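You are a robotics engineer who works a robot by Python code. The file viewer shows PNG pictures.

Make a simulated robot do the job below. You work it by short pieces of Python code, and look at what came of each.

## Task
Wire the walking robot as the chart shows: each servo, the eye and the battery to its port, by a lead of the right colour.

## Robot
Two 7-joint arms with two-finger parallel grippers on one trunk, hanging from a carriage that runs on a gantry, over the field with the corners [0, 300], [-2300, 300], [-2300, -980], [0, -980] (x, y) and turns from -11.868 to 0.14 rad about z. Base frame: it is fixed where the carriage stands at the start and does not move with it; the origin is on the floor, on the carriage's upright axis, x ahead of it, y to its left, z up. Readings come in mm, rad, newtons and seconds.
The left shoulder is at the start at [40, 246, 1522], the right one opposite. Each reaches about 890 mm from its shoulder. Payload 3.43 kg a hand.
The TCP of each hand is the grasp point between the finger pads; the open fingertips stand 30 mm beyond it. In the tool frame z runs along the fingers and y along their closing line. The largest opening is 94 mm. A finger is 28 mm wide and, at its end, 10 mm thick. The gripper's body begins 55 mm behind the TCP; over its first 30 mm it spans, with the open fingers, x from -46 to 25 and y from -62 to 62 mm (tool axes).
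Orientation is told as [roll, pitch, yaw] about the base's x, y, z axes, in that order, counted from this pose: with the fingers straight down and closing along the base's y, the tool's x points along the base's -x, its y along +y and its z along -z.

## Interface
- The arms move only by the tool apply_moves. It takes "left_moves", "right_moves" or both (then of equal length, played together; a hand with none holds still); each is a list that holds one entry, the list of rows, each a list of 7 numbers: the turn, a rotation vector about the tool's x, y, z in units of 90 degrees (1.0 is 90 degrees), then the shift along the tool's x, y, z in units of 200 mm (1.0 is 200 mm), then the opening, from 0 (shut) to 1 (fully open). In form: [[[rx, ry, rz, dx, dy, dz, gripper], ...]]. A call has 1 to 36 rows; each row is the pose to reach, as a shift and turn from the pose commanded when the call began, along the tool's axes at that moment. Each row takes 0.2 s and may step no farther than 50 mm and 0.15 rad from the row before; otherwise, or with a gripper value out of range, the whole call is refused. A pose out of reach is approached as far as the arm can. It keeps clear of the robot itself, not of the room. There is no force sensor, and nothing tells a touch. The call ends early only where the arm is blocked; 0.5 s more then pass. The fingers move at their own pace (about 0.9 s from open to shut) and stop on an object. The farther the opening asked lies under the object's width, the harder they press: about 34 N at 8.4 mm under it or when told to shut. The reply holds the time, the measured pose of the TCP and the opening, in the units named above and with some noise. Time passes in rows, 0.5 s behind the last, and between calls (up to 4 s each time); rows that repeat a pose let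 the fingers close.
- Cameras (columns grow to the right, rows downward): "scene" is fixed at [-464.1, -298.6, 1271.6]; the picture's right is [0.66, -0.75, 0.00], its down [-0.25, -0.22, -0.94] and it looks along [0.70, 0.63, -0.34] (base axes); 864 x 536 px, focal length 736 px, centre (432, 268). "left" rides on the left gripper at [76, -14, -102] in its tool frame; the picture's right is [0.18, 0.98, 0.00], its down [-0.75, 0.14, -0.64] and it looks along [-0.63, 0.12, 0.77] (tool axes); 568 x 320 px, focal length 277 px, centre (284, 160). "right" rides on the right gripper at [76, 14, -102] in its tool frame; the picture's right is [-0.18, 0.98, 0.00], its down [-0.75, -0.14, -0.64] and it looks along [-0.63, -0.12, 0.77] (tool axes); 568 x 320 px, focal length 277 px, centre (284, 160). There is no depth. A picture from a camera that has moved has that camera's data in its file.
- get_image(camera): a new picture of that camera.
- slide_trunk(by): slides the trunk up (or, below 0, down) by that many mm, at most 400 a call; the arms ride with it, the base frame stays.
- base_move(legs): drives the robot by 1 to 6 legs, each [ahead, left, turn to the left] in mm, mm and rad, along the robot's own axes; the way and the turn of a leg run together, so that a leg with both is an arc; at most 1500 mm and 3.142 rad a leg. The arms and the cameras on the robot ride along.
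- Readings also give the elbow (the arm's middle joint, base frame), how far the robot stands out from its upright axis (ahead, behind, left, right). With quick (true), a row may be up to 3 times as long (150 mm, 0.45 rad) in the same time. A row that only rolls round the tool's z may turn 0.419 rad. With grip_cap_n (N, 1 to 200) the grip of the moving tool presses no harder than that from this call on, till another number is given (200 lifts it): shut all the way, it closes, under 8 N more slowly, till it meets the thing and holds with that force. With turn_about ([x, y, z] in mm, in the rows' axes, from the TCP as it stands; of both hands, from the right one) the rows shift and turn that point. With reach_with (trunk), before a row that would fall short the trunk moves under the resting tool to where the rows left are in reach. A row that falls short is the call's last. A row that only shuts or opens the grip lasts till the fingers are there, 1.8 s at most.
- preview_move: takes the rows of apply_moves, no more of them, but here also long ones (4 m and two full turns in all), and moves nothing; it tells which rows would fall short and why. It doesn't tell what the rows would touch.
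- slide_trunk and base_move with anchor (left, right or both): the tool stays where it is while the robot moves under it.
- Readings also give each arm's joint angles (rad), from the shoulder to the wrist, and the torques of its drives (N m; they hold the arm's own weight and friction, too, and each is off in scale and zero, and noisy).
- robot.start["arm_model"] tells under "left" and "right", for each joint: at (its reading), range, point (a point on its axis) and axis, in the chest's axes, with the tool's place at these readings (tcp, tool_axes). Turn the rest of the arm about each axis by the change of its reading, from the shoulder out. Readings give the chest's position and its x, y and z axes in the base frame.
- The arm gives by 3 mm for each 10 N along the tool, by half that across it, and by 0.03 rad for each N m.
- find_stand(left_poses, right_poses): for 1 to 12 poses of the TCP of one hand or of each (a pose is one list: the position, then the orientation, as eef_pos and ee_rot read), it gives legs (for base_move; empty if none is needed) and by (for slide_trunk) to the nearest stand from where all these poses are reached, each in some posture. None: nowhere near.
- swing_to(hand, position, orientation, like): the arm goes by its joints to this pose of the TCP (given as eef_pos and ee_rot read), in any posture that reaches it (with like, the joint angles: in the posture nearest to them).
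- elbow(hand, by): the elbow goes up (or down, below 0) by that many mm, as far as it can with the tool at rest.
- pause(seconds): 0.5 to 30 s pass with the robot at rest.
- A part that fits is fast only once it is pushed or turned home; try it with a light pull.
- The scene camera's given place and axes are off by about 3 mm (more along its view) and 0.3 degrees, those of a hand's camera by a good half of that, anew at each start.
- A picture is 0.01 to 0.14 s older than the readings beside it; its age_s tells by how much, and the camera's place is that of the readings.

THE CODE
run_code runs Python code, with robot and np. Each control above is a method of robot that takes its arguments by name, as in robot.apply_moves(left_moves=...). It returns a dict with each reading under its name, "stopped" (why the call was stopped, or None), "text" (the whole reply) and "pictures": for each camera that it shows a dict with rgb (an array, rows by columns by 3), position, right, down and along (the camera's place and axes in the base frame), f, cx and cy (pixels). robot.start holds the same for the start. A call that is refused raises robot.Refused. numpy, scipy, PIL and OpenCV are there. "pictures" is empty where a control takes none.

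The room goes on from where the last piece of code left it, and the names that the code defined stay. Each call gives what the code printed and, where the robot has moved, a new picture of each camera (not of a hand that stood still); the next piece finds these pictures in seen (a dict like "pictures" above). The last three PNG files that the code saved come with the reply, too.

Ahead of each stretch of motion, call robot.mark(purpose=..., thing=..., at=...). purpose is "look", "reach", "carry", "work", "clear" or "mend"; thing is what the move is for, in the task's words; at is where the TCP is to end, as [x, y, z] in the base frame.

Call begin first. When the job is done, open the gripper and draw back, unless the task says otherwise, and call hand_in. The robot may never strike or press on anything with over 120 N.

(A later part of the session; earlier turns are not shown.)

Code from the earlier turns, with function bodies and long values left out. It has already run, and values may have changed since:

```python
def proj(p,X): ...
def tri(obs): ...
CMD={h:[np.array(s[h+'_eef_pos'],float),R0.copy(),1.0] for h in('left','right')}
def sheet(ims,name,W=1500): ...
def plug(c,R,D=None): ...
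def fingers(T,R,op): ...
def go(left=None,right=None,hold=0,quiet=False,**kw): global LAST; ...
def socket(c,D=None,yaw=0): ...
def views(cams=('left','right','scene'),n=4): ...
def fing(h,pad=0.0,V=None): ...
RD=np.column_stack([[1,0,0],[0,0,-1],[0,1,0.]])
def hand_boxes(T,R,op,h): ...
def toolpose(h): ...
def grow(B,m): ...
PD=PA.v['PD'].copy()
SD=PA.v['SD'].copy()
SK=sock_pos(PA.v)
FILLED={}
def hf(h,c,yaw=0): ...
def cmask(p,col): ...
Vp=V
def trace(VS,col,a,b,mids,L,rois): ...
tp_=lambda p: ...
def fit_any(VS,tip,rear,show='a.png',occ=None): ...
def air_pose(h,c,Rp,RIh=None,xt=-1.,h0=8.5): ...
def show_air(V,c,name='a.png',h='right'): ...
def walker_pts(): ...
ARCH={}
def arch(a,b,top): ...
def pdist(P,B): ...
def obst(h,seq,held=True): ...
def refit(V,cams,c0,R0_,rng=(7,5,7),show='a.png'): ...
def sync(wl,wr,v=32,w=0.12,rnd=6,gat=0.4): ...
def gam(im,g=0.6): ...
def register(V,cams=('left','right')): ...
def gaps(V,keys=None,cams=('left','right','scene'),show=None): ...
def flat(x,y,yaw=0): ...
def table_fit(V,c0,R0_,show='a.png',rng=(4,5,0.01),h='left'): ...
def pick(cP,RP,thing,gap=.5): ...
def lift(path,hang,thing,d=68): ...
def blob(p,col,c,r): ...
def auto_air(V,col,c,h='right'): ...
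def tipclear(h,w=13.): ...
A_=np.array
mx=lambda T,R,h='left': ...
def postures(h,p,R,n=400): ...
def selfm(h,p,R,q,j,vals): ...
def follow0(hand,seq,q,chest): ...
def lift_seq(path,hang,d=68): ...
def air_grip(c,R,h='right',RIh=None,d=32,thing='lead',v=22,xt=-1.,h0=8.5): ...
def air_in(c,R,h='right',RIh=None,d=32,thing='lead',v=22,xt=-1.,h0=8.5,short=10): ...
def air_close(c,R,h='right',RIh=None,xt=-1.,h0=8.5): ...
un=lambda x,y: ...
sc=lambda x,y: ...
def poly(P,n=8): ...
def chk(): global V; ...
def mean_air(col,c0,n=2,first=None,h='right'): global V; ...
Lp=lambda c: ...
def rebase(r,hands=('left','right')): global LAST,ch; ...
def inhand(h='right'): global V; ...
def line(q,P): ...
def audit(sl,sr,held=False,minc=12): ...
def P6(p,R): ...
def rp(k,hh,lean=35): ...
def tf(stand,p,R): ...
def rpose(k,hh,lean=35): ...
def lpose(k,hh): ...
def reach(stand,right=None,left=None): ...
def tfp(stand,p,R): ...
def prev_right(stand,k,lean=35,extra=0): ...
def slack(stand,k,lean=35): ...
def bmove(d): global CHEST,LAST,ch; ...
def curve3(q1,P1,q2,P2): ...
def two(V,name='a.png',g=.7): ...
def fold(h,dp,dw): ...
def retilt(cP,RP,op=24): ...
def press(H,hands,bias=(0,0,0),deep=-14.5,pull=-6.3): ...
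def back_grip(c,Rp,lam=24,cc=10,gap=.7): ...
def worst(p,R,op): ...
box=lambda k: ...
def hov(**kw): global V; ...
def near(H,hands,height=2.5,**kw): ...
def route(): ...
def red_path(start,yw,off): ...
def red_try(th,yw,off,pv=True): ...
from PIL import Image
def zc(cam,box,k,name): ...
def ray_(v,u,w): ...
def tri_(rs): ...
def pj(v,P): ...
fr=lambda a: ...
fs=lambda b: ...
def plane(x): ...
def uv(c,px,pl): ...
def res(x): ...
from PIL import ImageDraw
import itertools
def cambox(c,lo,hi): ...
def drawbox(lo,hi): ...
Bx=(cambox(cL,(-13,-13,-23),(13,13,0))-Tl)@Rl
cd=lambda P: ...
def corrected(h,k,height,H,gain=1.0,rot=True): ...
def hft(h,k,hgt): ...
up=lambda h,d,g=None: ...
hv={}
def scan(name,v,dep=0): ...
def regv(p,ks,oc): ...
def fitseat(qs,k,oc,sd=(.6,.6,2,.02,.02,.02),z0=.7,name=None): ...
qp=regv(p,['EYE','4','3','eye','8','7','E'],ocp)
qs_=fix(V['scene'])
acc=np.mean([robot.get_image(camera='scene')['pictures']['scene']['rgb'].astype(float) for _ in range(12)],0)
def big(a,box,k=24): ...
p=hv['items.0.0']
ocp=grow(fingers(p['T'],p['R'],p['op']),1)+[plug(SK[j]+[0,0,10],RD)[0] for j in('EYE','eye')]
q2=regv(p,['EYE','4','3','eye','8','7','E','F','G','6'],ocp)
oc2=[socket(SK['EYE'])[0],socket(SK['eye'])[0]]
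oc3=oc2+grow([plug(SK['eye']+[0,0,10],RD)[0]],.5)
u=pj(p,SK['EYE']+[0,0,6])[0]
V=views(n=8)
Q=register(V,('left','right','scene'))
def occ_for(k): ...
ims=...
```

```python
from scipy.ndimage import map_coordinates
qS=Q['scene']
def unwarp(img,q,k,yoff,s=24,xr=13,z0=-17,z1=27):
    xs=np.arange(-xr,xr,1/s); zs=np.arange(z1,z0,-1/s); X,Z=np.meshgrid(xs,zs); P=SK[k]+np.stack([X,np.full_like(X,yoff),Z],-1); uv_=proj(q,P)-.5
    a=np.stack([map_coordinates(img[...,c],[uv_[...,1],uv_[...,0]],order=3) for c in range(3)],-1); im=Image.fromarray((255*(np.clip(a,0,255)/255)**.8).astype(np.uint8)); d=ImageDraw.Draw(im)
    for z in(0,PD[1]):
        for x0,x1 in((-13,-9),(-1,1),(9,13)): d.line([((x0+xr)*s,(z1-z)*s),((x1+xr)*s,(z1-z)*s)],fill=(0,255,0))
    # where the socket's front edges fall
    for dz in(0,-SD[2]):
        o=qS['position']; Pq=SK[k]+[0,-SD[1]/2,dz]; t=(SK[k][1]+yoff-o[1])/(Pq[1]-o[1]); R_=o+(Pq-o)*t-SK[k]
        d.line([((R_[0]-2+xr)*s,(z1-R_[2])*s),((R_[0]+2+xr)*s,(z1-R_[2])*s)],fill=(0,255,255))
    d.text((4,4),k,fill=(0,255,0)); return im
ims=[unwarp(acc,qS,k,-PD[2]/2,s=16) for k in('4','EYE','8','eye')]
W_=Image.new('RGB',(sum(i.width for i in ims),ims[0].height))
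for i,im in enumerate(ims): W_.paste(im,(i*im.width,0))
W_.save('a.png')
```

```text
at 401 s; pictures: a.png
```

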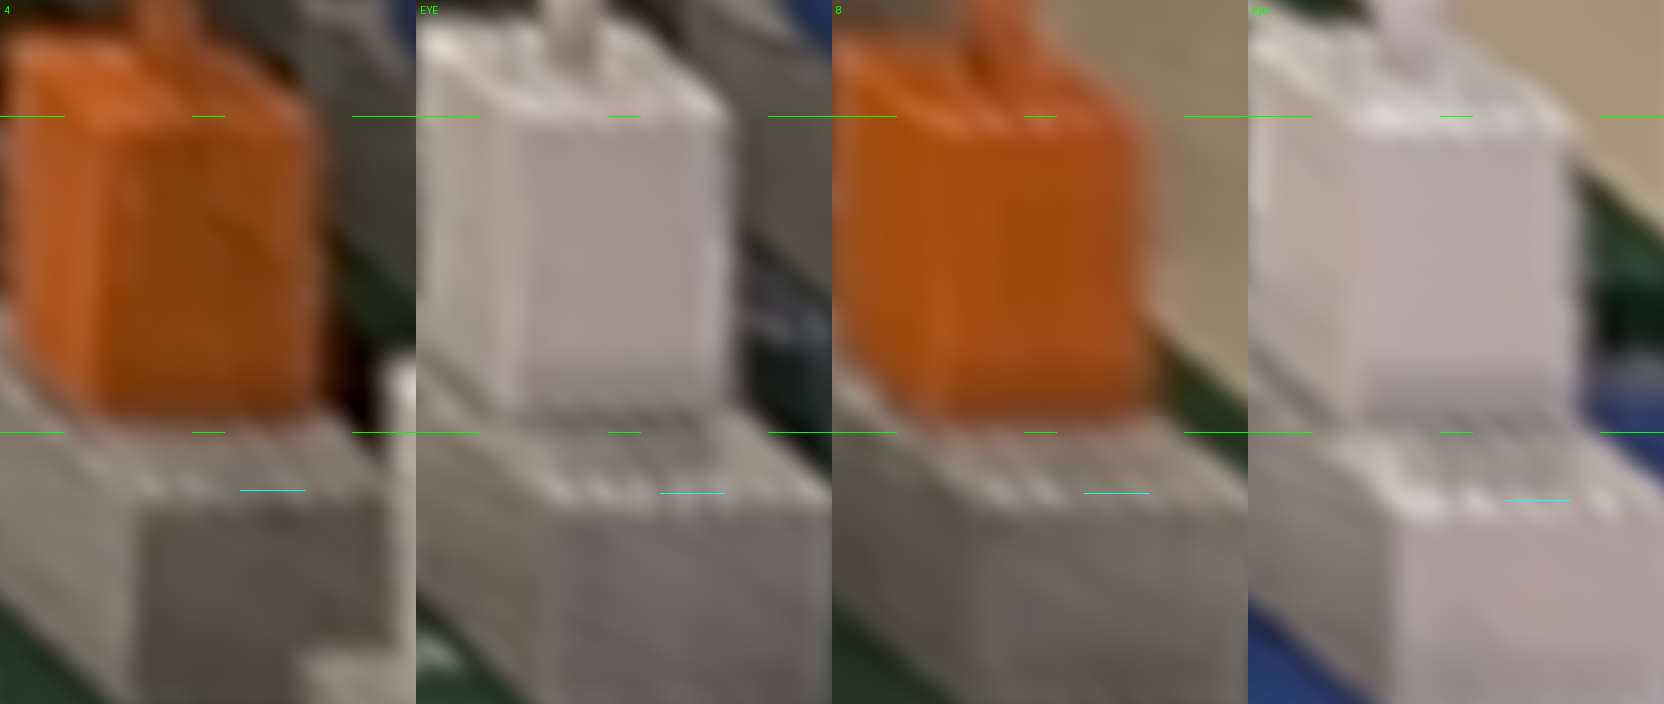

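```python
def show_arch(c,box,k,name,keys=None):
    im=Image.fromarray(V[c]['rgb']).crop(box).resize(((box[2]-box[0])*k,(box[3]-box[1])*k),Image.BICUBIC).point(lambda v:int(255*(v/255)**.8)); d=ImageDraw.Draw(im)
    for n,C in ARCH.items():
        if keys and n not in keys: continue
        C=A_(C); C=C[(C-Q[c]['position'])@Q[c]['along']>20]
        if not len(C): continue
        u=(proj(Q[c],C)-box[:2])*k
        for p in u: d.ellipse([p[0]-2,p[1]-2,p[0]+2,p[1]+2],fill=(0,255,0))
        d.text(tuple(u[len(u)//2]+[5,-12]),n,fill=(255,255,0))
    im.save(name)
show_arch('scene',(160,240,470,450),5,'a.png'); show_arch('left',(60,20,480,230),4,'b.png')
for n in('white','E4','F3','G8'): print(n,np.round(ARCH[n][::2]).astype(int).tolist())
```

```text
white [[-58, 218, 920], [-58, 217, 949], [-57, 214, 966], [-55, 210, 978], [-52, 204, 988], [-50, 197, 994], [-46, 189, 997], [-43, 182, 996], [-40, 175, 992], [-38, 169, 984], [-36, 164, 972], [-35, 161, 956], [-35, 160, 928]]
E4 [[-58, 250, 920], [-58, 250, 960], [-100, 240, 975], [-140, 230, 945], [-118, 206, 928], [-118, 206, 948]]
F3 [[-58, 282, 920], [-58, 279, 930], [-58, 276, 939], [-58, 262, 942], [-58, 248, 946], [-62, 232, 962], [-66, 215, 978], [-76, 202, 987], [-87, 189, 996], [-104, 186, 1000], [-120, 184, 1005], [-138, 186, 998], [-156, 187, 991], [-166, 189, 976], [-176, 191, 960], [-178, 192, 945], [-180, 192, 930]]
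G8 [[-10, 218, 920], [-9, 212, 940], [-8, 205, 960], [-2, 195, 978], [5, 185, 995], [16, 180, 1002], [27, 176, 1009], [36, 184, 994], [45, 191, 978], [48, 198, 954], [50, 206, 930]]
at 401 s; pictures: a.png, b.png
```

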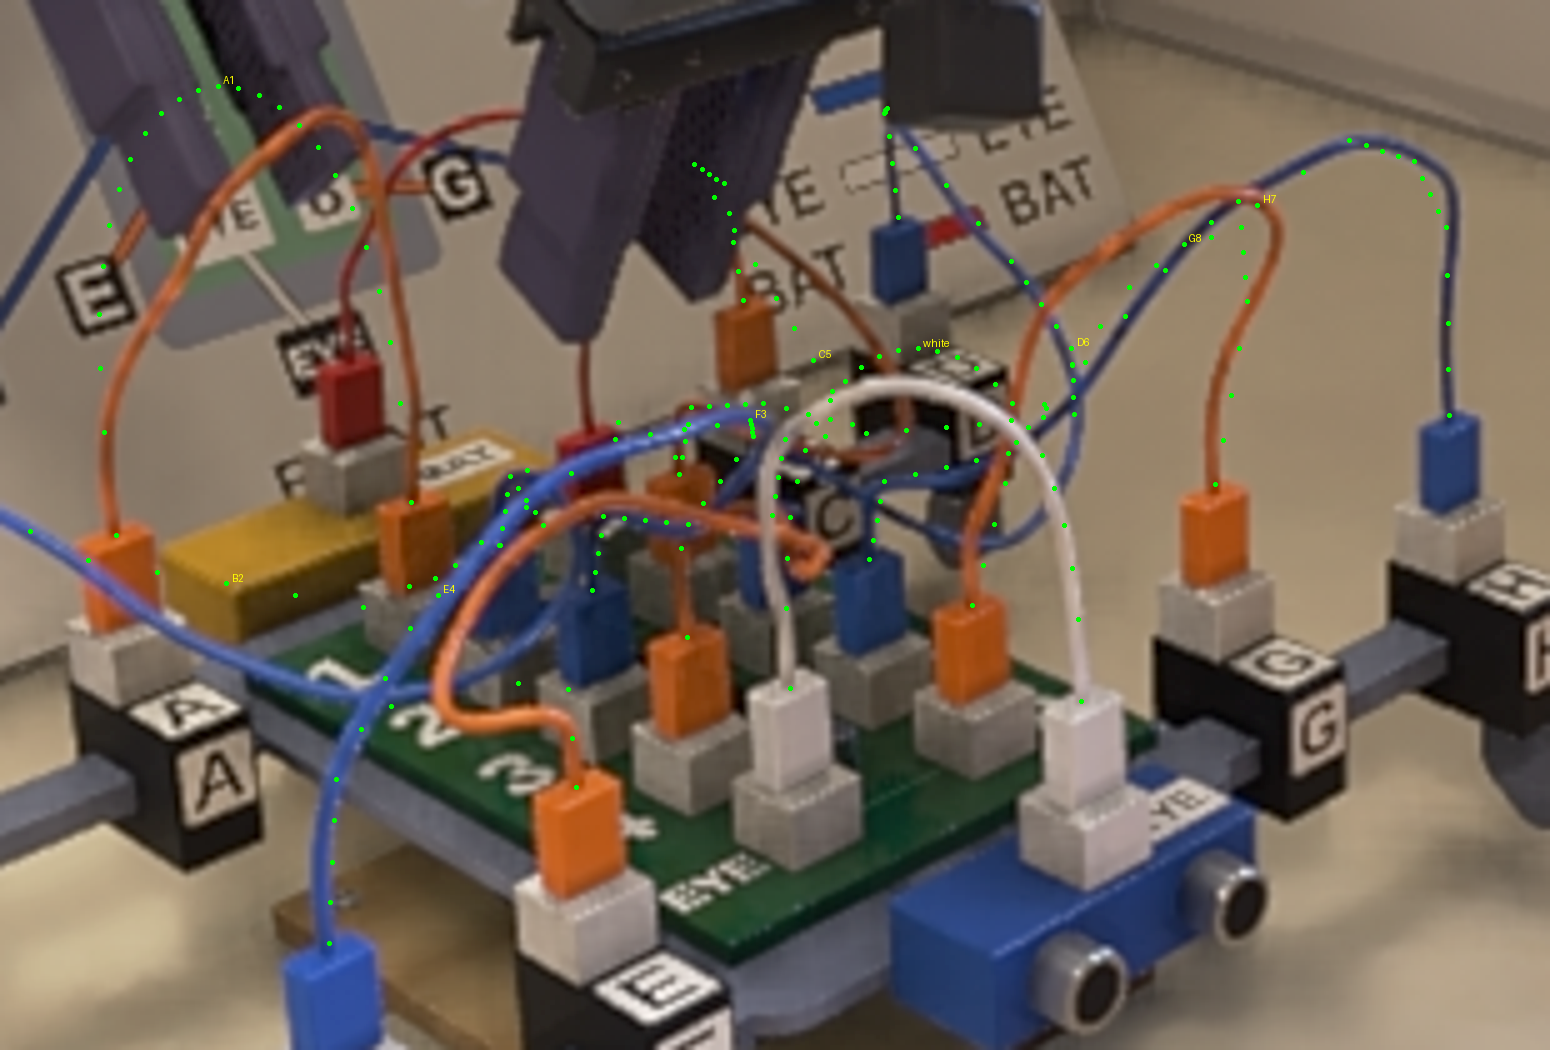

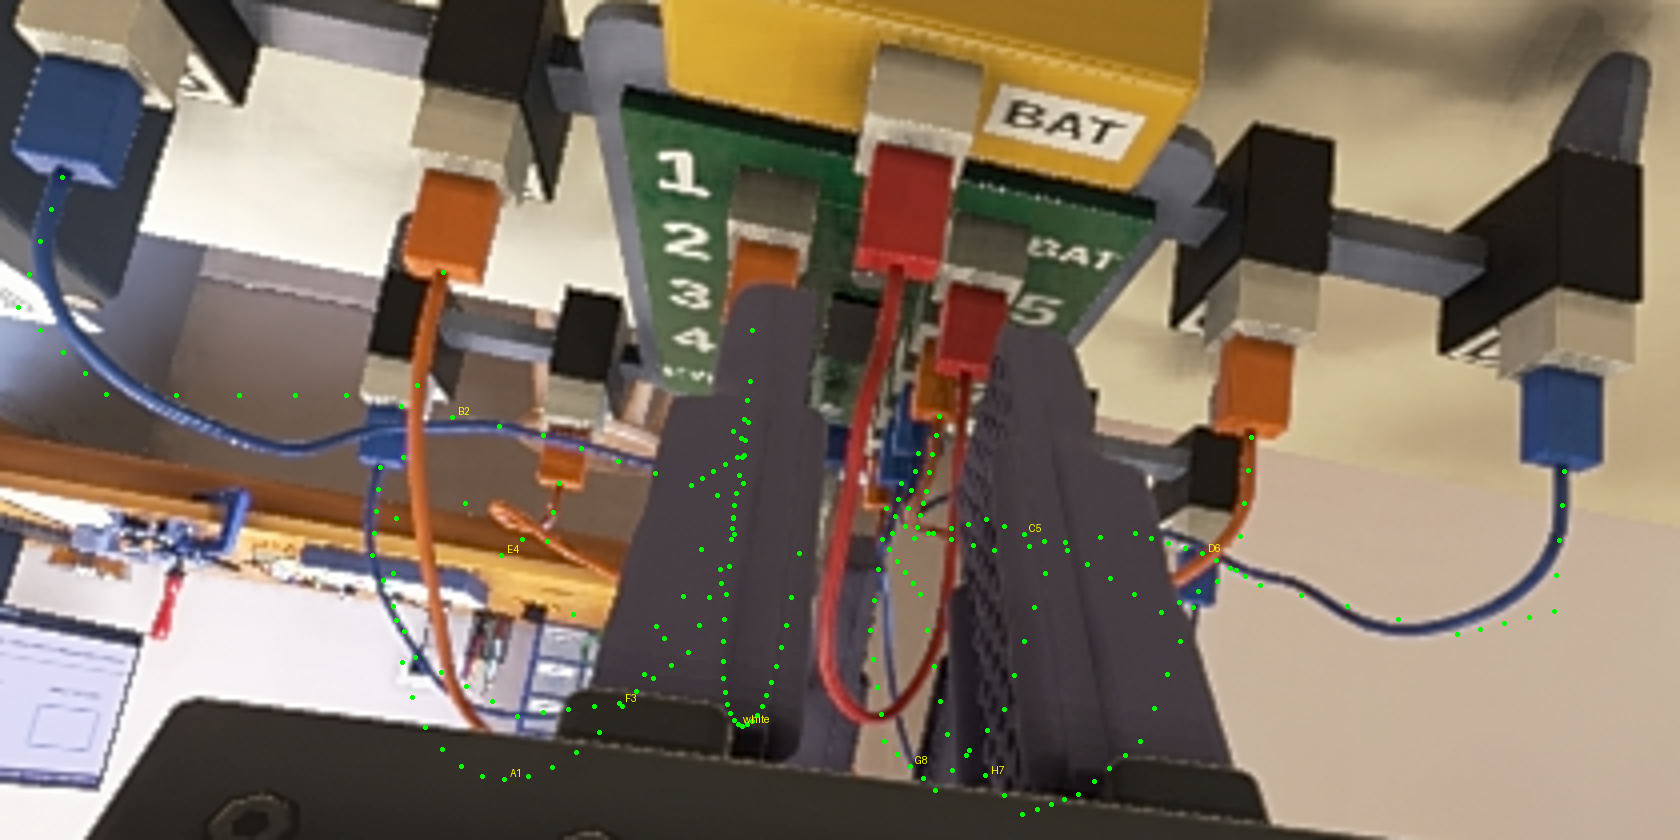

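```python
def unw(img,q,k,axis,off,s=16,xr=12,z0=-17,z1=27):
    xs=np.arange(-xr,xr,1/s); zs=np.arange(z1,z0,-1/s); X,Z=np.meshgrid(xs,zs); O=np.full_like(X,off)
    P=SK[k]+(np.stack([X,O,Z],-1) if axis=='y' else np.stack([O,X,Z],-1)); uv_=proj(q,P)-.5
    a=np.stack([map_coordinates(img[...,c].astype(float),[uv_[...,1],uv_[...,0]],order=3) for c in range(3)],-1); im=Image.fromarray(np.clip(a,0,255).astype(np.uint8)); d=ImageDraw.Draw(im)
    def to(Pq):
        o=q['position']; i=1 if axis=='y' else 0; t=(SK[k][i]+off-o[i])/(Pq[i]-o[i]); R_=o+(Pq-o)*t-SK[k]; return ((R_[1-i]+xr)*s,(z1-R_[2])*s)
    for (c,R,hh),col in((plug(SK[k]+[0,0,PD[1]/2+.2],RD)[0],(0,255,0)),(socket(SK[k])[0],(0,255,255))):
        for sg in itertools.product((-1,1),repeat=3):
            u=to(c+R@(hh*sg)); d.ellipse([u[0]-2,u[1]-2,u[0]+2,u[1]+2],fill=col)
    d.text((4,4),k,fill=(255,0,0)); return im
def row(ims,name):
    W_=Image.new('RGB',(sum(i.width for i in ims),ims[0].height)); x=0
    for im in ims: W_.paste(im,(x,0)); x+=im.width
    W_.save(name)
p=hv['items.0.0']
row([unw(p['rgb'],q2,'EYE','y',-3.6,s=18,xr=15),unw(p['rgb'],q2,'eye','y',-3.6,s=18,xr=15),unw(Vp['left']['rgb'],qp,'EYE','y',3.6,s=18,xr=15)],'a.png')
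```

```text
at 401 s; pictures: a.png
```

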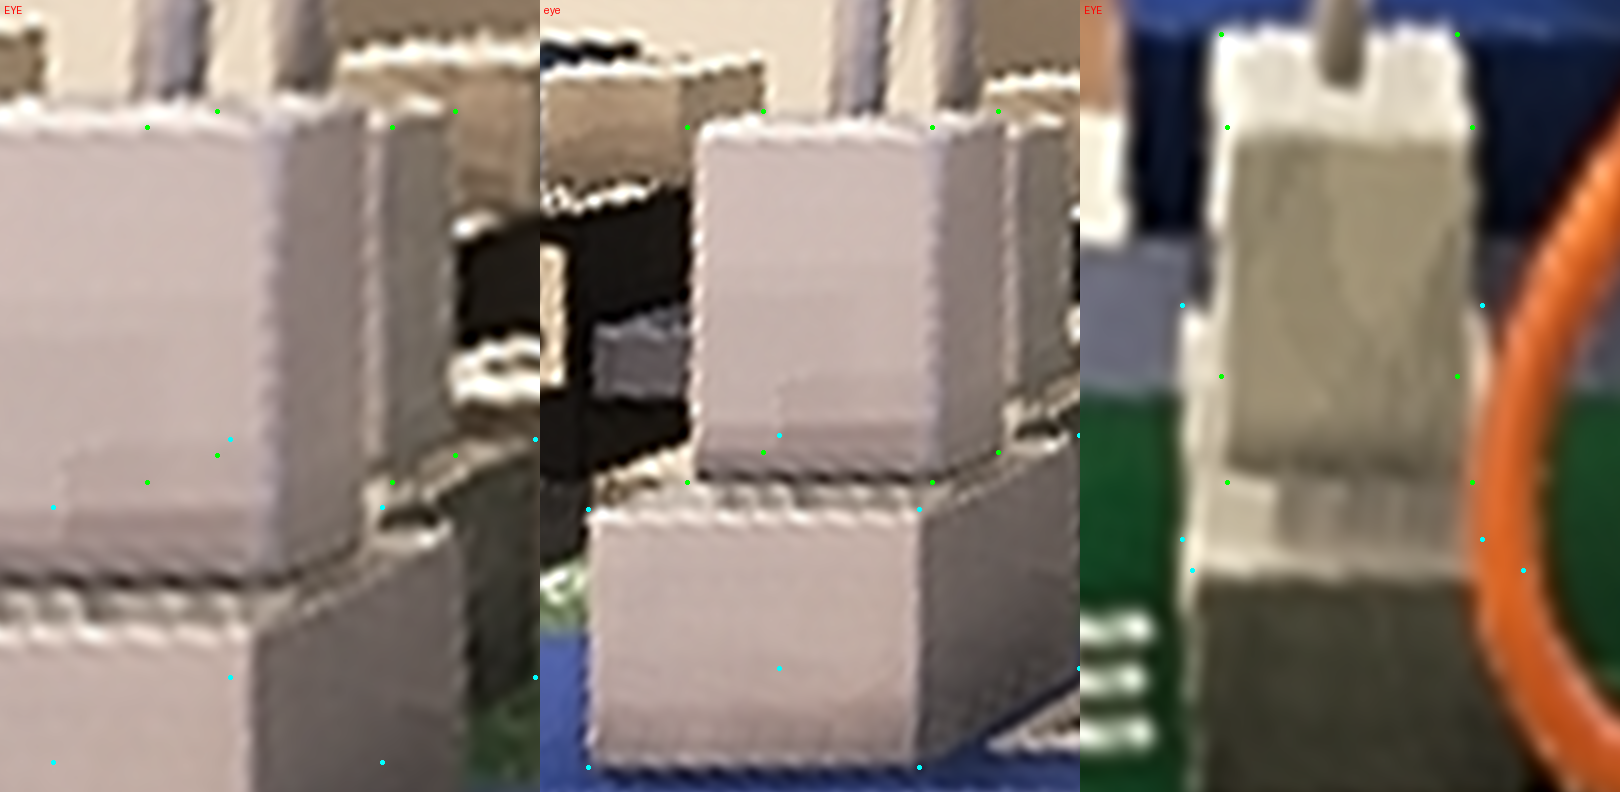

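```python
ARCH['red']=arch('bat','BAT',1005)
ARCH['E4']=poly(A_([[-58,250,920],[-58,248,945],[-62,220,952],[-72,195,962],[-100,205,972],[-125,215,962],[-138,215,945],[-118,206,940],[-118,206,928]],float),4) if False else A_([[-58,250,920],[-58,248,945],[-60,234,950],[-62,220,952],[-67,207,957],[-72,195,962],[-86,200,970],[-100,205,972],[-112,210,968],[-125,215,962],[-138,215,945],[-118,206,940],[-118,206,928]],float)
def Rr_(th):
    t=np.radians(th); z=A_([0,np.sin(t),-np.cos(t)]); y=A_([-1.,0,0]); return np.column_stack([np.cross(y,z),y,z])
print(Rr_(28).round(2),CMD['right'][1].round(2))
pL,RL_=CMD['left'][:2]
wr=[(A_([-11,308,1045.]),CMD['right'][1],None),(A_([-24,260,1082.]),Rr_(28),None),(A_([-48,135,1075.]),Rr_(34),None),(A_([-58,96,1010.]),Rr_(43),None),(A_([-58,100,942.]),Rr_(48),56)]
wl=[(pL+[0,8,50],RL_,None),(pL+[0,10,85],RL_,None),(pL+[0,10,125],RL_,None),(pL+[0,10,145],RL_,None),(pL+[0,10,155],RL_,94)]
sl,sr=sync(wl,wr,v=34)
try: audit(sl,sr,False,minc=6)
except AssertionError as e: print(e)
print([round(float(cd(p+Bx@R.T).min())) for p,R,g in sl],[round(g*94) for p,R,g in sr])
```

```text
[[-0.   -1.    0.  ]
 [-0.88  0.    0.47]
 [-0.47  0.   -0.88]] [[-0.03 -1.    0.  ]
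 [-0.89  0.03  0.46]
 [-0.46  0.01 -0.89]]
left 14 True margin 0.36 j4 {'wallx': 473, 'wally': 17, 'sill': 561, 'chart': 9, 'table': 148, 'walker': 60}
left walker [ 52  71  93 110 124 139 148 157 166 174 181 185 188 189]
right 14 True margin 0.19 j2 {'wallx': 363, 'wally': 365, 'sill': 318, 'chart': 231, 'table': 94, 'walker': 18}
right walker [ 47  71  98 116 125 124 119 112  98  79  61  42  29  25]
right C5 [ 22  44  73  92 108 123 137 152 161 162 160 155 152 152]
right red [ 12  25  54  84 112 138 164 189 206 215 219 218 216 215]
hands gap [ 81  91 110 135 164 195 226 257 285 309 330 344 354 359] 
plug dist [101 111 128 152 181 211 242 274 302 326 346 361 371 376]
both: every row is in reach
arms gap [ 91 101 118 143 171 202 233 264 293 316 336 350 359 364]
[20, 28, 37, 45, 52, 57, 62, 67, 72, 76, 80, 82, 84, 84] [23, 23, 23, 23, 23, 56, 56, 56, 56, 56, 56, 56, 56, 56]
at 401 s; pictures: scene
```

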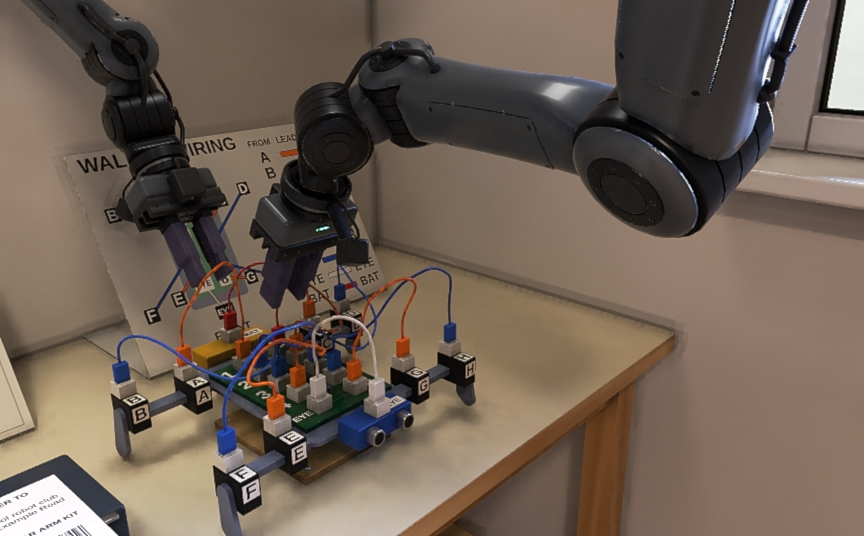

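```python
robot.mark(purpose='look',thing='white lead in port EYE',at=sr[-1][0].tolist())
r=go(left=sl,right=sr,hold=1)
V=views(n=8); Q=register(V,('right','scene'))
for c in Q: Q[c]['cam']=c
ims=[]
for k in('EYE','eye','8','E','G','F','H'):
    o=fitseat([Q['right']],k,occ_for(k),sd=(.4,.4,2,.02,.02,.02),z0=.4); fitseat([Q['right'],Q['scene']],k,occ_for(k),z0=.4); ims+=o
sheet(ims[:4],'a.png')
row([unw(V['right']['rgb'],Q['right'],k,'y',-3.6,s=15,xr=13) for k in('E','EYE','eye','G')],'b.png')
```

```text
l [ -33.   462.  1141.9] err [ 2.9 -1.   0.5] [-4. -0. -5.] op 93.5 q [ 1.33  1.9  -1.67  2.13 -1.14  0.56  0.24]
r [-57.3  96.9 941.7] err [ 0.7 -3.1 -0.3] [-5. -7. 12.] op 56.0 q [ 0.46  0.65 -1.54  1.98 -0.36 -0.41  0.49]
t 404.6 chest [-262.9, 43.0, 1441.6]
EYE ['right'] [-0.12 -0.1   1.38] [-3.  -0.3  1. ] sd [0.09 0.38 0.09]
EYE ['right', 'scene'] [0.1  0.79 0.86] [ 2.7 -1.3  0. ] sd [0.08 0.15 0.06]
eye ['right'] [ 0.13 -0.7   0.32] [-0.3  0.3  1.3] sd [0.08 0.34 0.07]
eye ['right', 'scene'] [0.24 0.1  0.26] [-1.9  0.7  1.4] sd [0.07 0.19 0.05]
8 ['right'] [-0.   -0.06  0.25] [ 1.1  0.5 -0.1] sd [0.4  0.39 0.1 ]
8 ['right', 'scene'] [-0.13  0.11  0.21] [ 1.5 -1.4 -0.6] sd [0.2  0.21 0.08]
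E ['right'] [0.  0.  0.4] [0. 0. 0.] sd [0.4 0.4 2. ]
E ['right', 'scene'] [-0.15 -0.17  0.54] [ 2.  -1.2 -0.9] sd [0.34 0.48 0.36]
G ['right'] [-0.02  0.01  0.14] [ 0.2  0.5 -0. ] sd [0.22 0.36 0.12]
G ['right', 'scene'] [-0.18 -0.05  0.12] [ 1.1  0.1 -0.8] sd [0.18 0.24 0.1 ]
F ['right'] [ 0.38 -0.73  0.66] [-1.2 -0.   0.9] sd [0.17 0.32 0.06]
F ['right', 'scene'] [ 0.06 -0.13  0.49] [0.5 0.8 0.6] sd [0.06 0.09 0.04]
H ['right'] [ 0.04  0.18 -0.04] [-1.6  1.3  1.2] sd [0.25 0.3  0.07]
H ['right', 'scene'] [ 0.14  0.31 -0.06] [-1.6  1.3  1.2] sd [0.34 0.42 0.08]
at 405 s; pictures: scene, right, left, a.png, b.png
```

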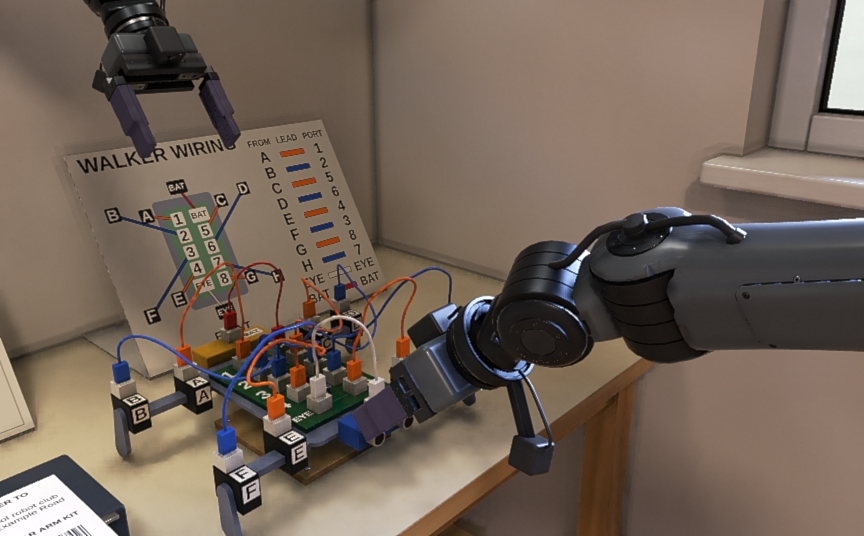

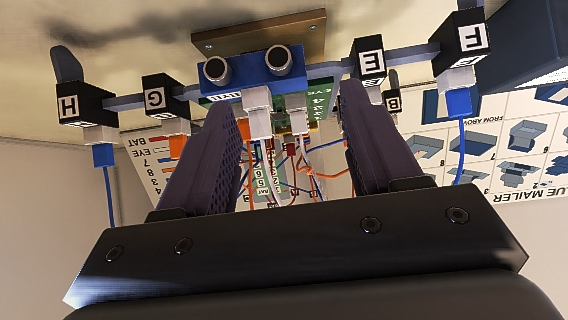

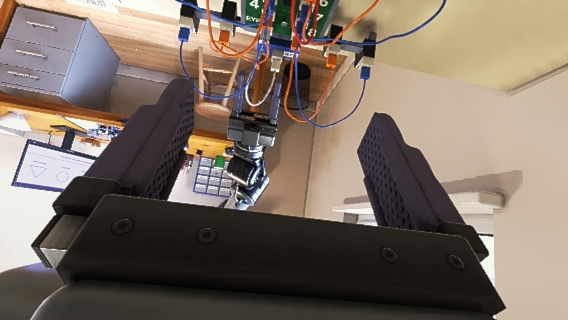

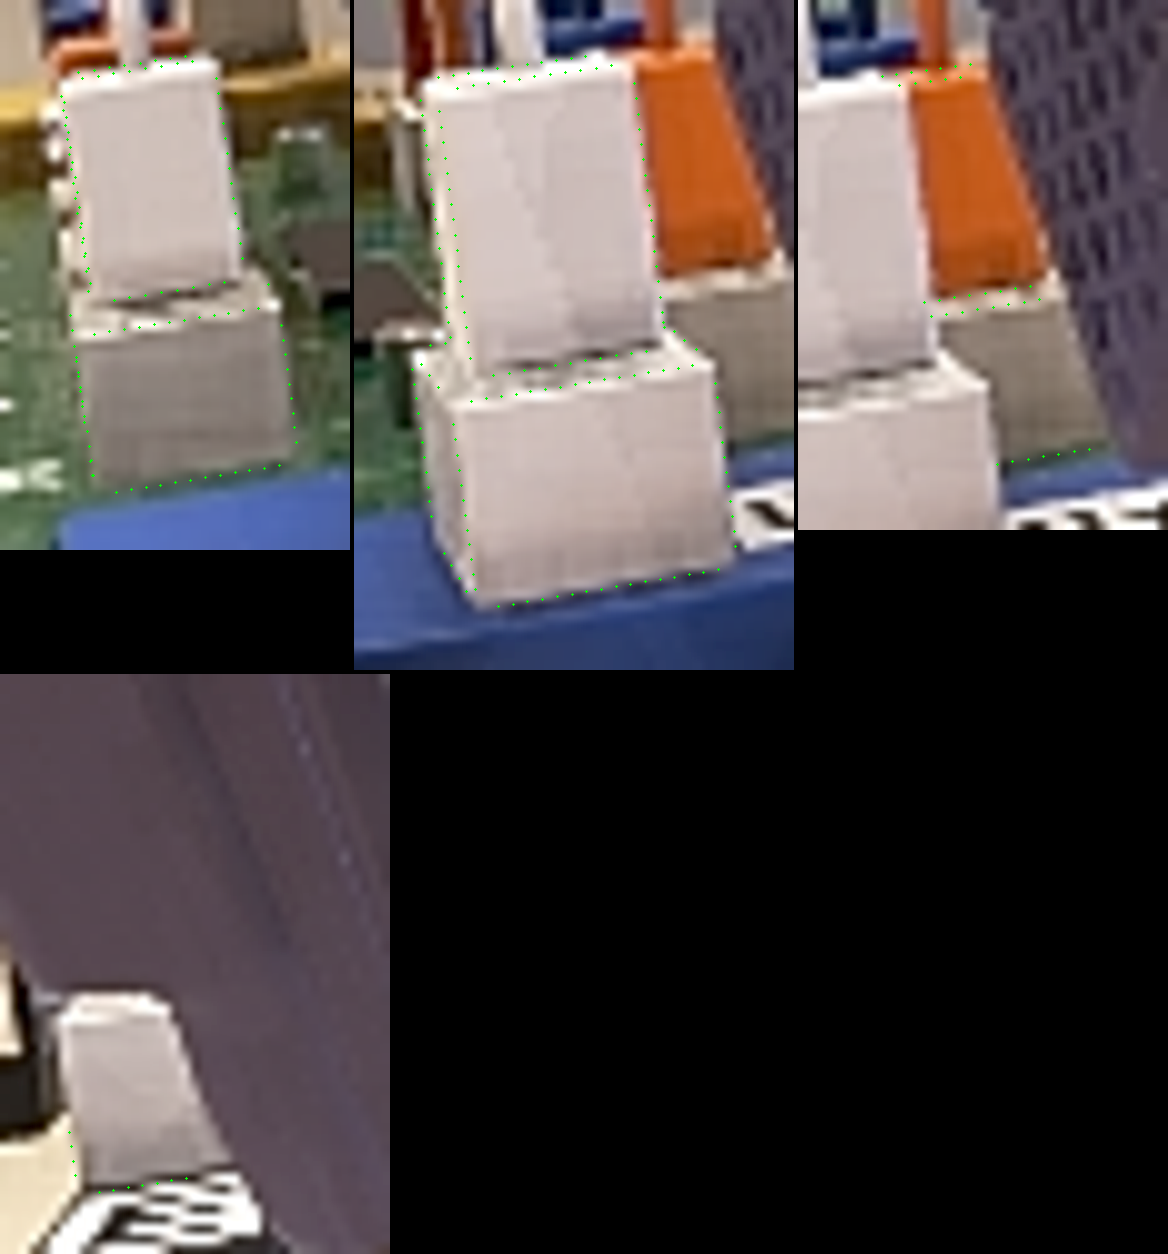

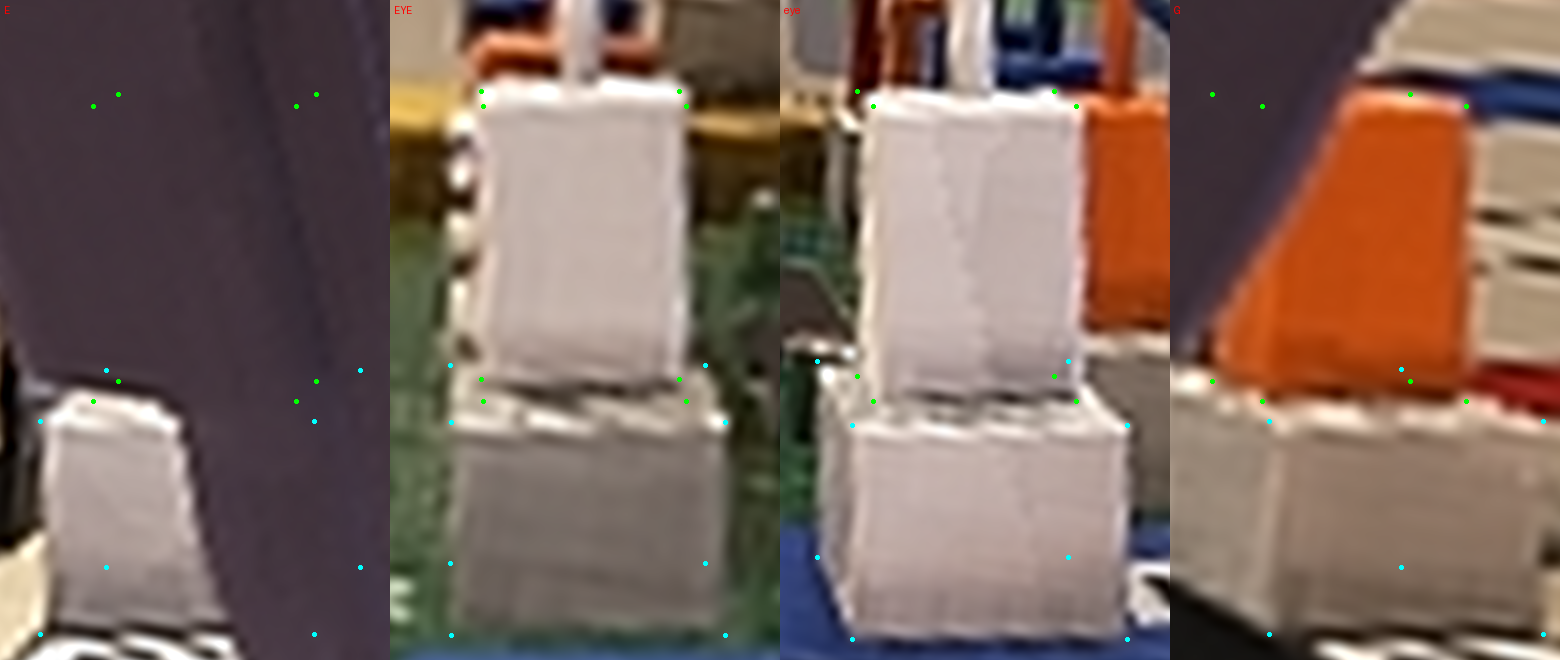

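```python
Q=register(V,('left','right','scene'))
for c in Q: Q[c]['cam']=c
def zg(c,box,k,name,g=.8,keys=('white','E4','F3')):
    im=Image.fromarray(V[c]['rgb']).crop(box).resize(((box[2]-box[0])*k,(box[3]-box[1])*k),Image.BICUBIC).point(lambda v:int(255*(v/255)**g)); d=ImageDraw.Draw(im)
    for x in range((box[0]+9)//10*10,box[2],10): d.text(((x-box[0])*k,0),str(x),fill=(0,255,0)); d.line([((x-box[0])*k,0),((x-box[0])*k,10)],fill=(0,255,0))
    for y in range((box[1]+9)//10*10,box[3],10): d.text((0,(y-box[1])*k),str(y),fill=(0,255,0)); d.line([(0,(y-box[1])*k),(10,(y-box[1])*k)],fill=(0,255,0))
    for n,col in zip(keys,((0,255,0),(255,255,0),(0,255,255),(255,0,255))):
        for p in (proj(Q[c],A_(ARCH[n]))-box[:2])*k: d.ellipse([p[0]-2,p[1]-2,p[0]+2,p[1]+2],fill=col)
    im.save(name)
zg('right',(235,95,365,215),10,'a.png'); zg('left',(170,0,320,120),10,'b.png'); zg('scene',(215,305,395,440),8,'c.png')
```

```text
at 405 s; pictures: a.png, b.png, c.png
```

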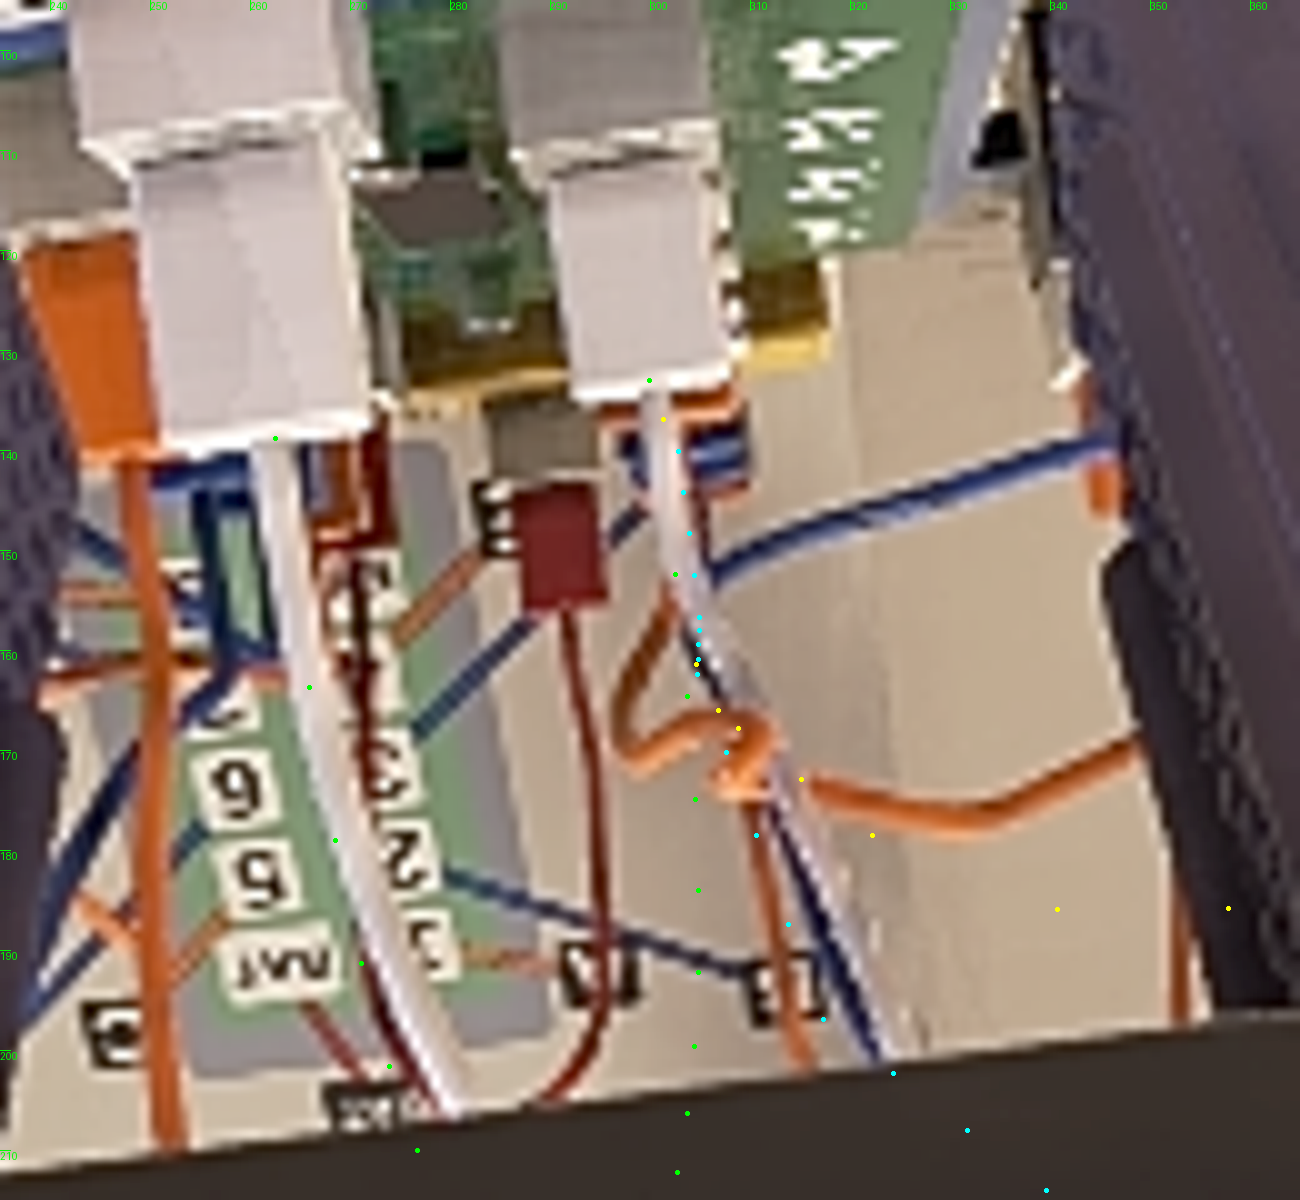

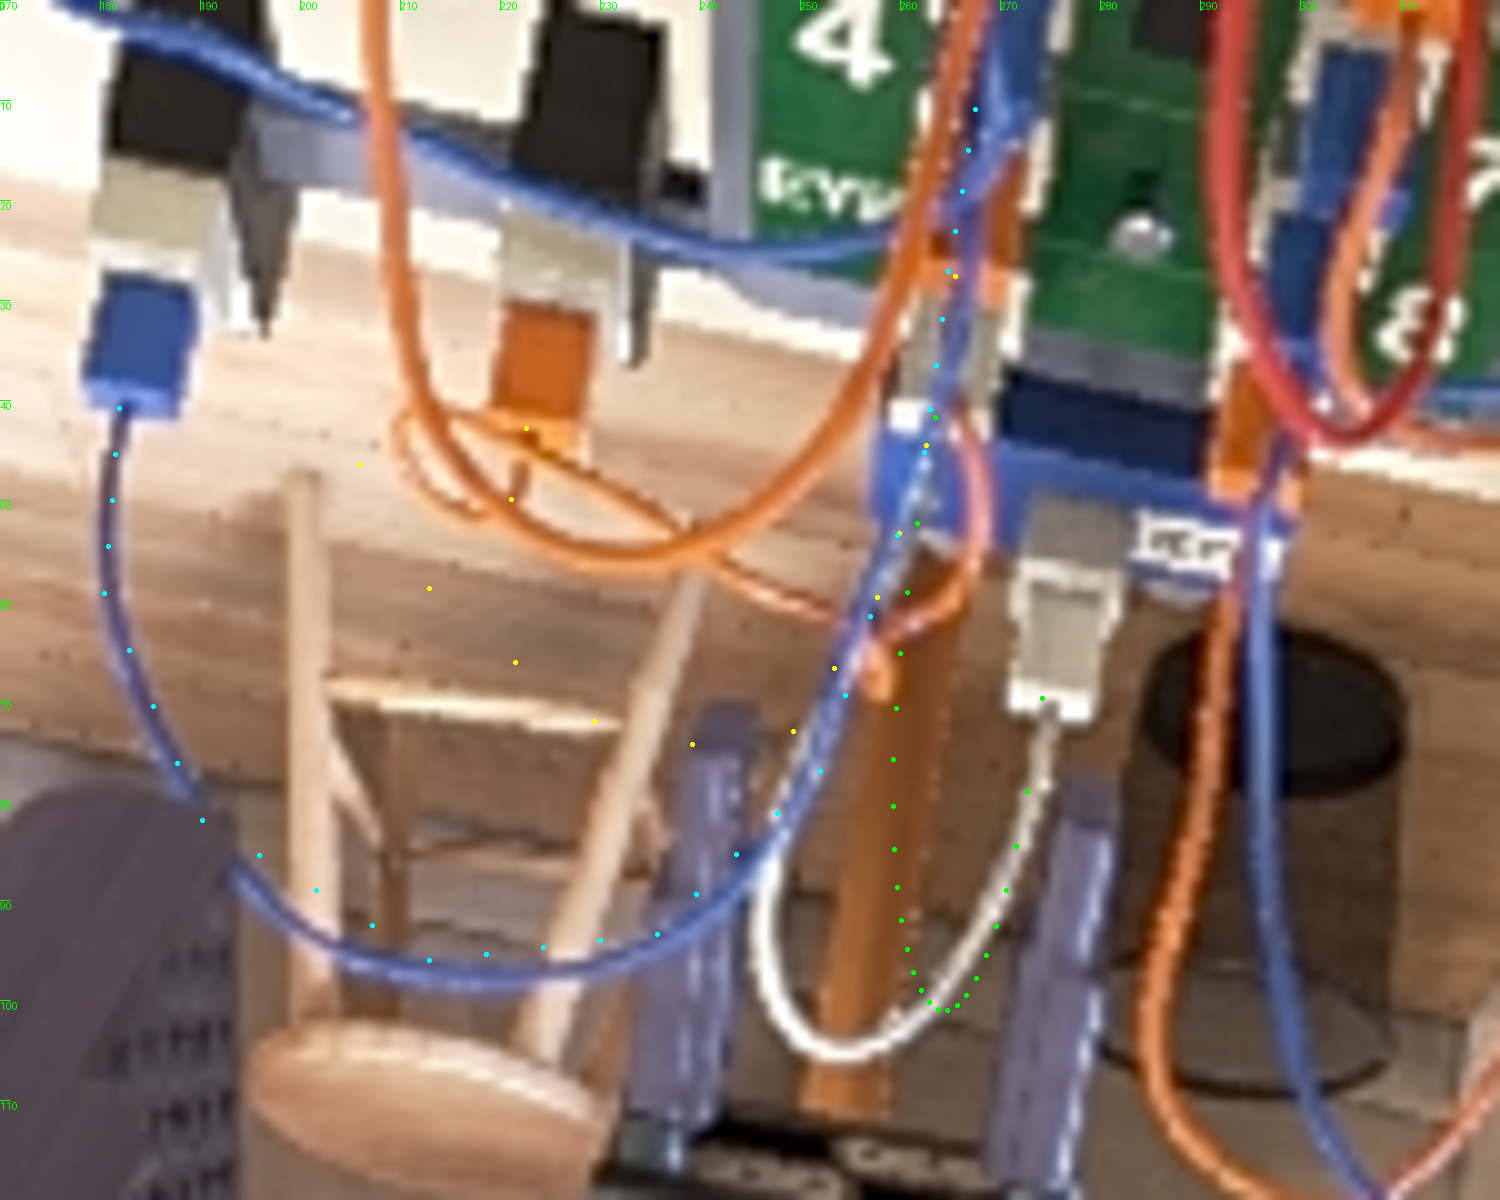

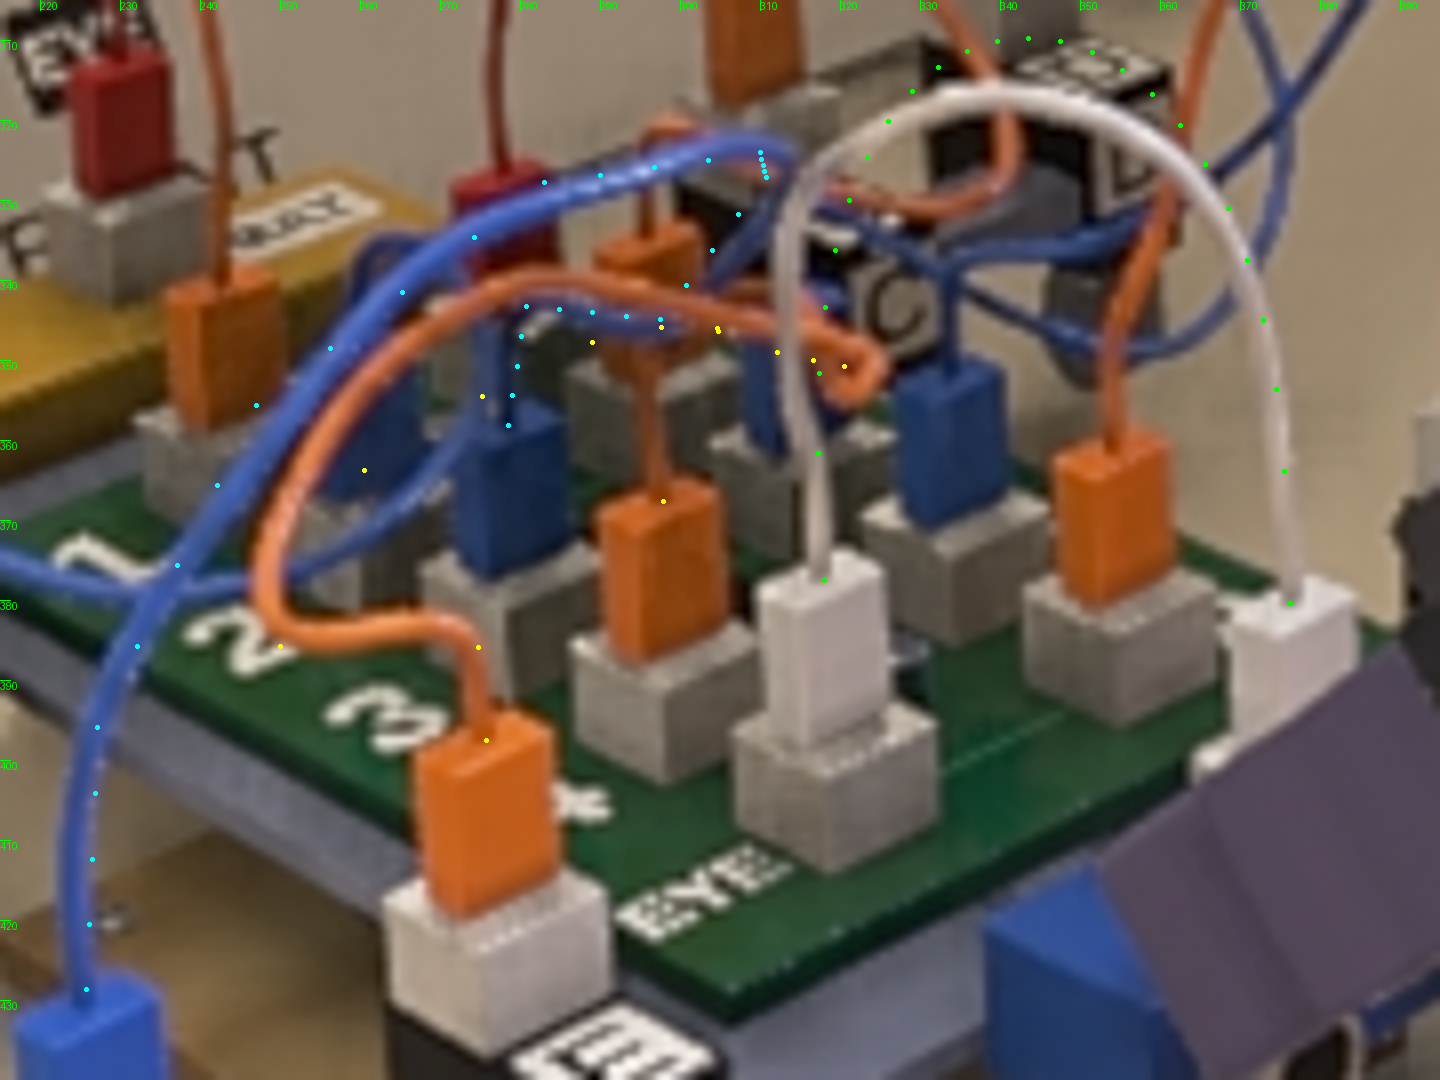

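```python
sS=lambda L:A_(L,float)/8+[215,305]; sL=lambda L:A_(L,float)/10+[170,0]; sR=lambda L:A_(L,float)/10+[235,95]
w1=curve3(Q['scene'],sS([(822,575),(815,480),(792,390),(788,260),(810,175),(900,110),(1000,93)]),Q['left'],sL([(928,410),(905,530),(850,660),(780,830),(765,920),(785,1015),(840,1050)]))
w2=curve3(Q['scene'],sS([(1100,115),(1200,185),(1255,290),(1283,430),(1292,590)]),Q['left'],sL([(785,1015),(840,1050),(920,1020),(990,930),(1030,810),(1048,700)]))
print(np.vstack([w1,w2]).round(1))
e1=curve3(Q['scene'],sS([(760,320),(640,288),(530,278),(420,330),(320,440),(268,570)]),Q['left'],sL([(880,640),(840,620),(720,570),(600,480),(440,410),(405,440),(470,515)])); print(e1.round(1))
print(tri([(Q['scene'],*sS((865,380))),(Q['left'],*sL((880,685))),(Q['right'],*sR((752,750)))]))
print(tri([(Q['left'],*sL((968,590))),(Q['right'],*sR((630,765)))]))
print(tri([(Q['scene'],*sS((440,625))),(Q['left'],*sL((490,510)))]))
```

```text
[[ -59.8  216.7  922.2    0.1]
 [ -59.8  217.3  934.8    0.4]
 [ -61.9  217.6  947.8    0.4]
 [ -67.   210.7  969.     0.1]
 [ -70.9  200.8  984.2    0.4]
 [ -69.   185.9  996.3    0.2]
 [ -64.   174.4 1000.     0. ]
 [ -38.4  186.4  985.4    0. ]
 [ -53.1  153.5  991.2    0. ]
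 [ -61.3  136.5  986.2    0.6]
 [ -34.2  160.8  951.2    0.6]
 [ -33.5  161.3  929.1    0.4]]
[[ -64.4  219.9  957.3    0.1]
 [ -73.4  230.8  961.4    0.5]
 [ -83.2  238.9  963.8    1. ]
 [ -96.4  244.   959.7    0.4]
 [-119.4  231.5  958.2    0.4]
 [-130.2  227.5  947.3    1. ]]
(array([-62.1 , 202.24, 954.52]), [array([ 0.9, -0.3]), array([-1.2, -0.9]), array([-1.4,  0.8])])
(array([-50.3 , 230.43, 954.07]), [array([-0.7, -0.2]), array([-1. ,  0.2])])
(array([-120.82,  208.18,  943.48]), [array([ 0.5, -0.3]), array([-0.3, -0.2])])
at 405 s; pictures: none, as the robot has not moved
```

```python
ARCH['white']=poly(A_([[-59,218,921],[-59.8,217.3,934.8],[-61.9,217.6,947.8],[-67,210.7,969],[-70.9,200.8,984.2],[-69,185.9,996.3],[-64,174.4,1000],[-56,166,997],[-47,162,989],[-39,160.5,975],[-34.2,160.8,951.2],[-33.8,161,929]]),4)
ARCH['E4']=poly(A_([[-58,250,920],[-57,249,940],[-50.3,230.4,954],[-58,212,954],[-62,202,954.5],[-64.4,220,957],[-73.4,231,961.4],[-83,239,964],[-96,244,960],[-119,231.5,958],[-130,227.5,947],[-121,208,943.5],[-118,206,928]]),4)
def wire(c,boxes,box,k,g=.55):
    im=Image.fromarray(V[c]['rgb']).crop(box).resize(((box[2]-box[0])*k,(box[3]-box[1])*k),Image.BICUBIC).point(lambda v:int(255*(v/255)**g)); d=ImageDraw.Draw(im)
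    for cc,R,hh in boxes:
        P=(proj(Q[c],A_([cc+R@(hh*s) for s in itertools.product((-1,1),repeat=3)]))-box[:2])*k
        for i in range(8):
            for b in(1,2,4):
                if not i&b: d.line([tuple(P[i]),tuple(P[i|b])],fill=(0,255,0))
    return im
Tr,Rr0=toolpose('right'); Bh=hand_boxes(Tr,Rr0,56,'right')
wire('scene',Bh[:6],(340,300,500,460),8).save('a.png'); wire('right',Bh[:4],(130,60,450,240),5).save('b.png')
```

```text
at 405 s; pictures: a.png, b.png
```

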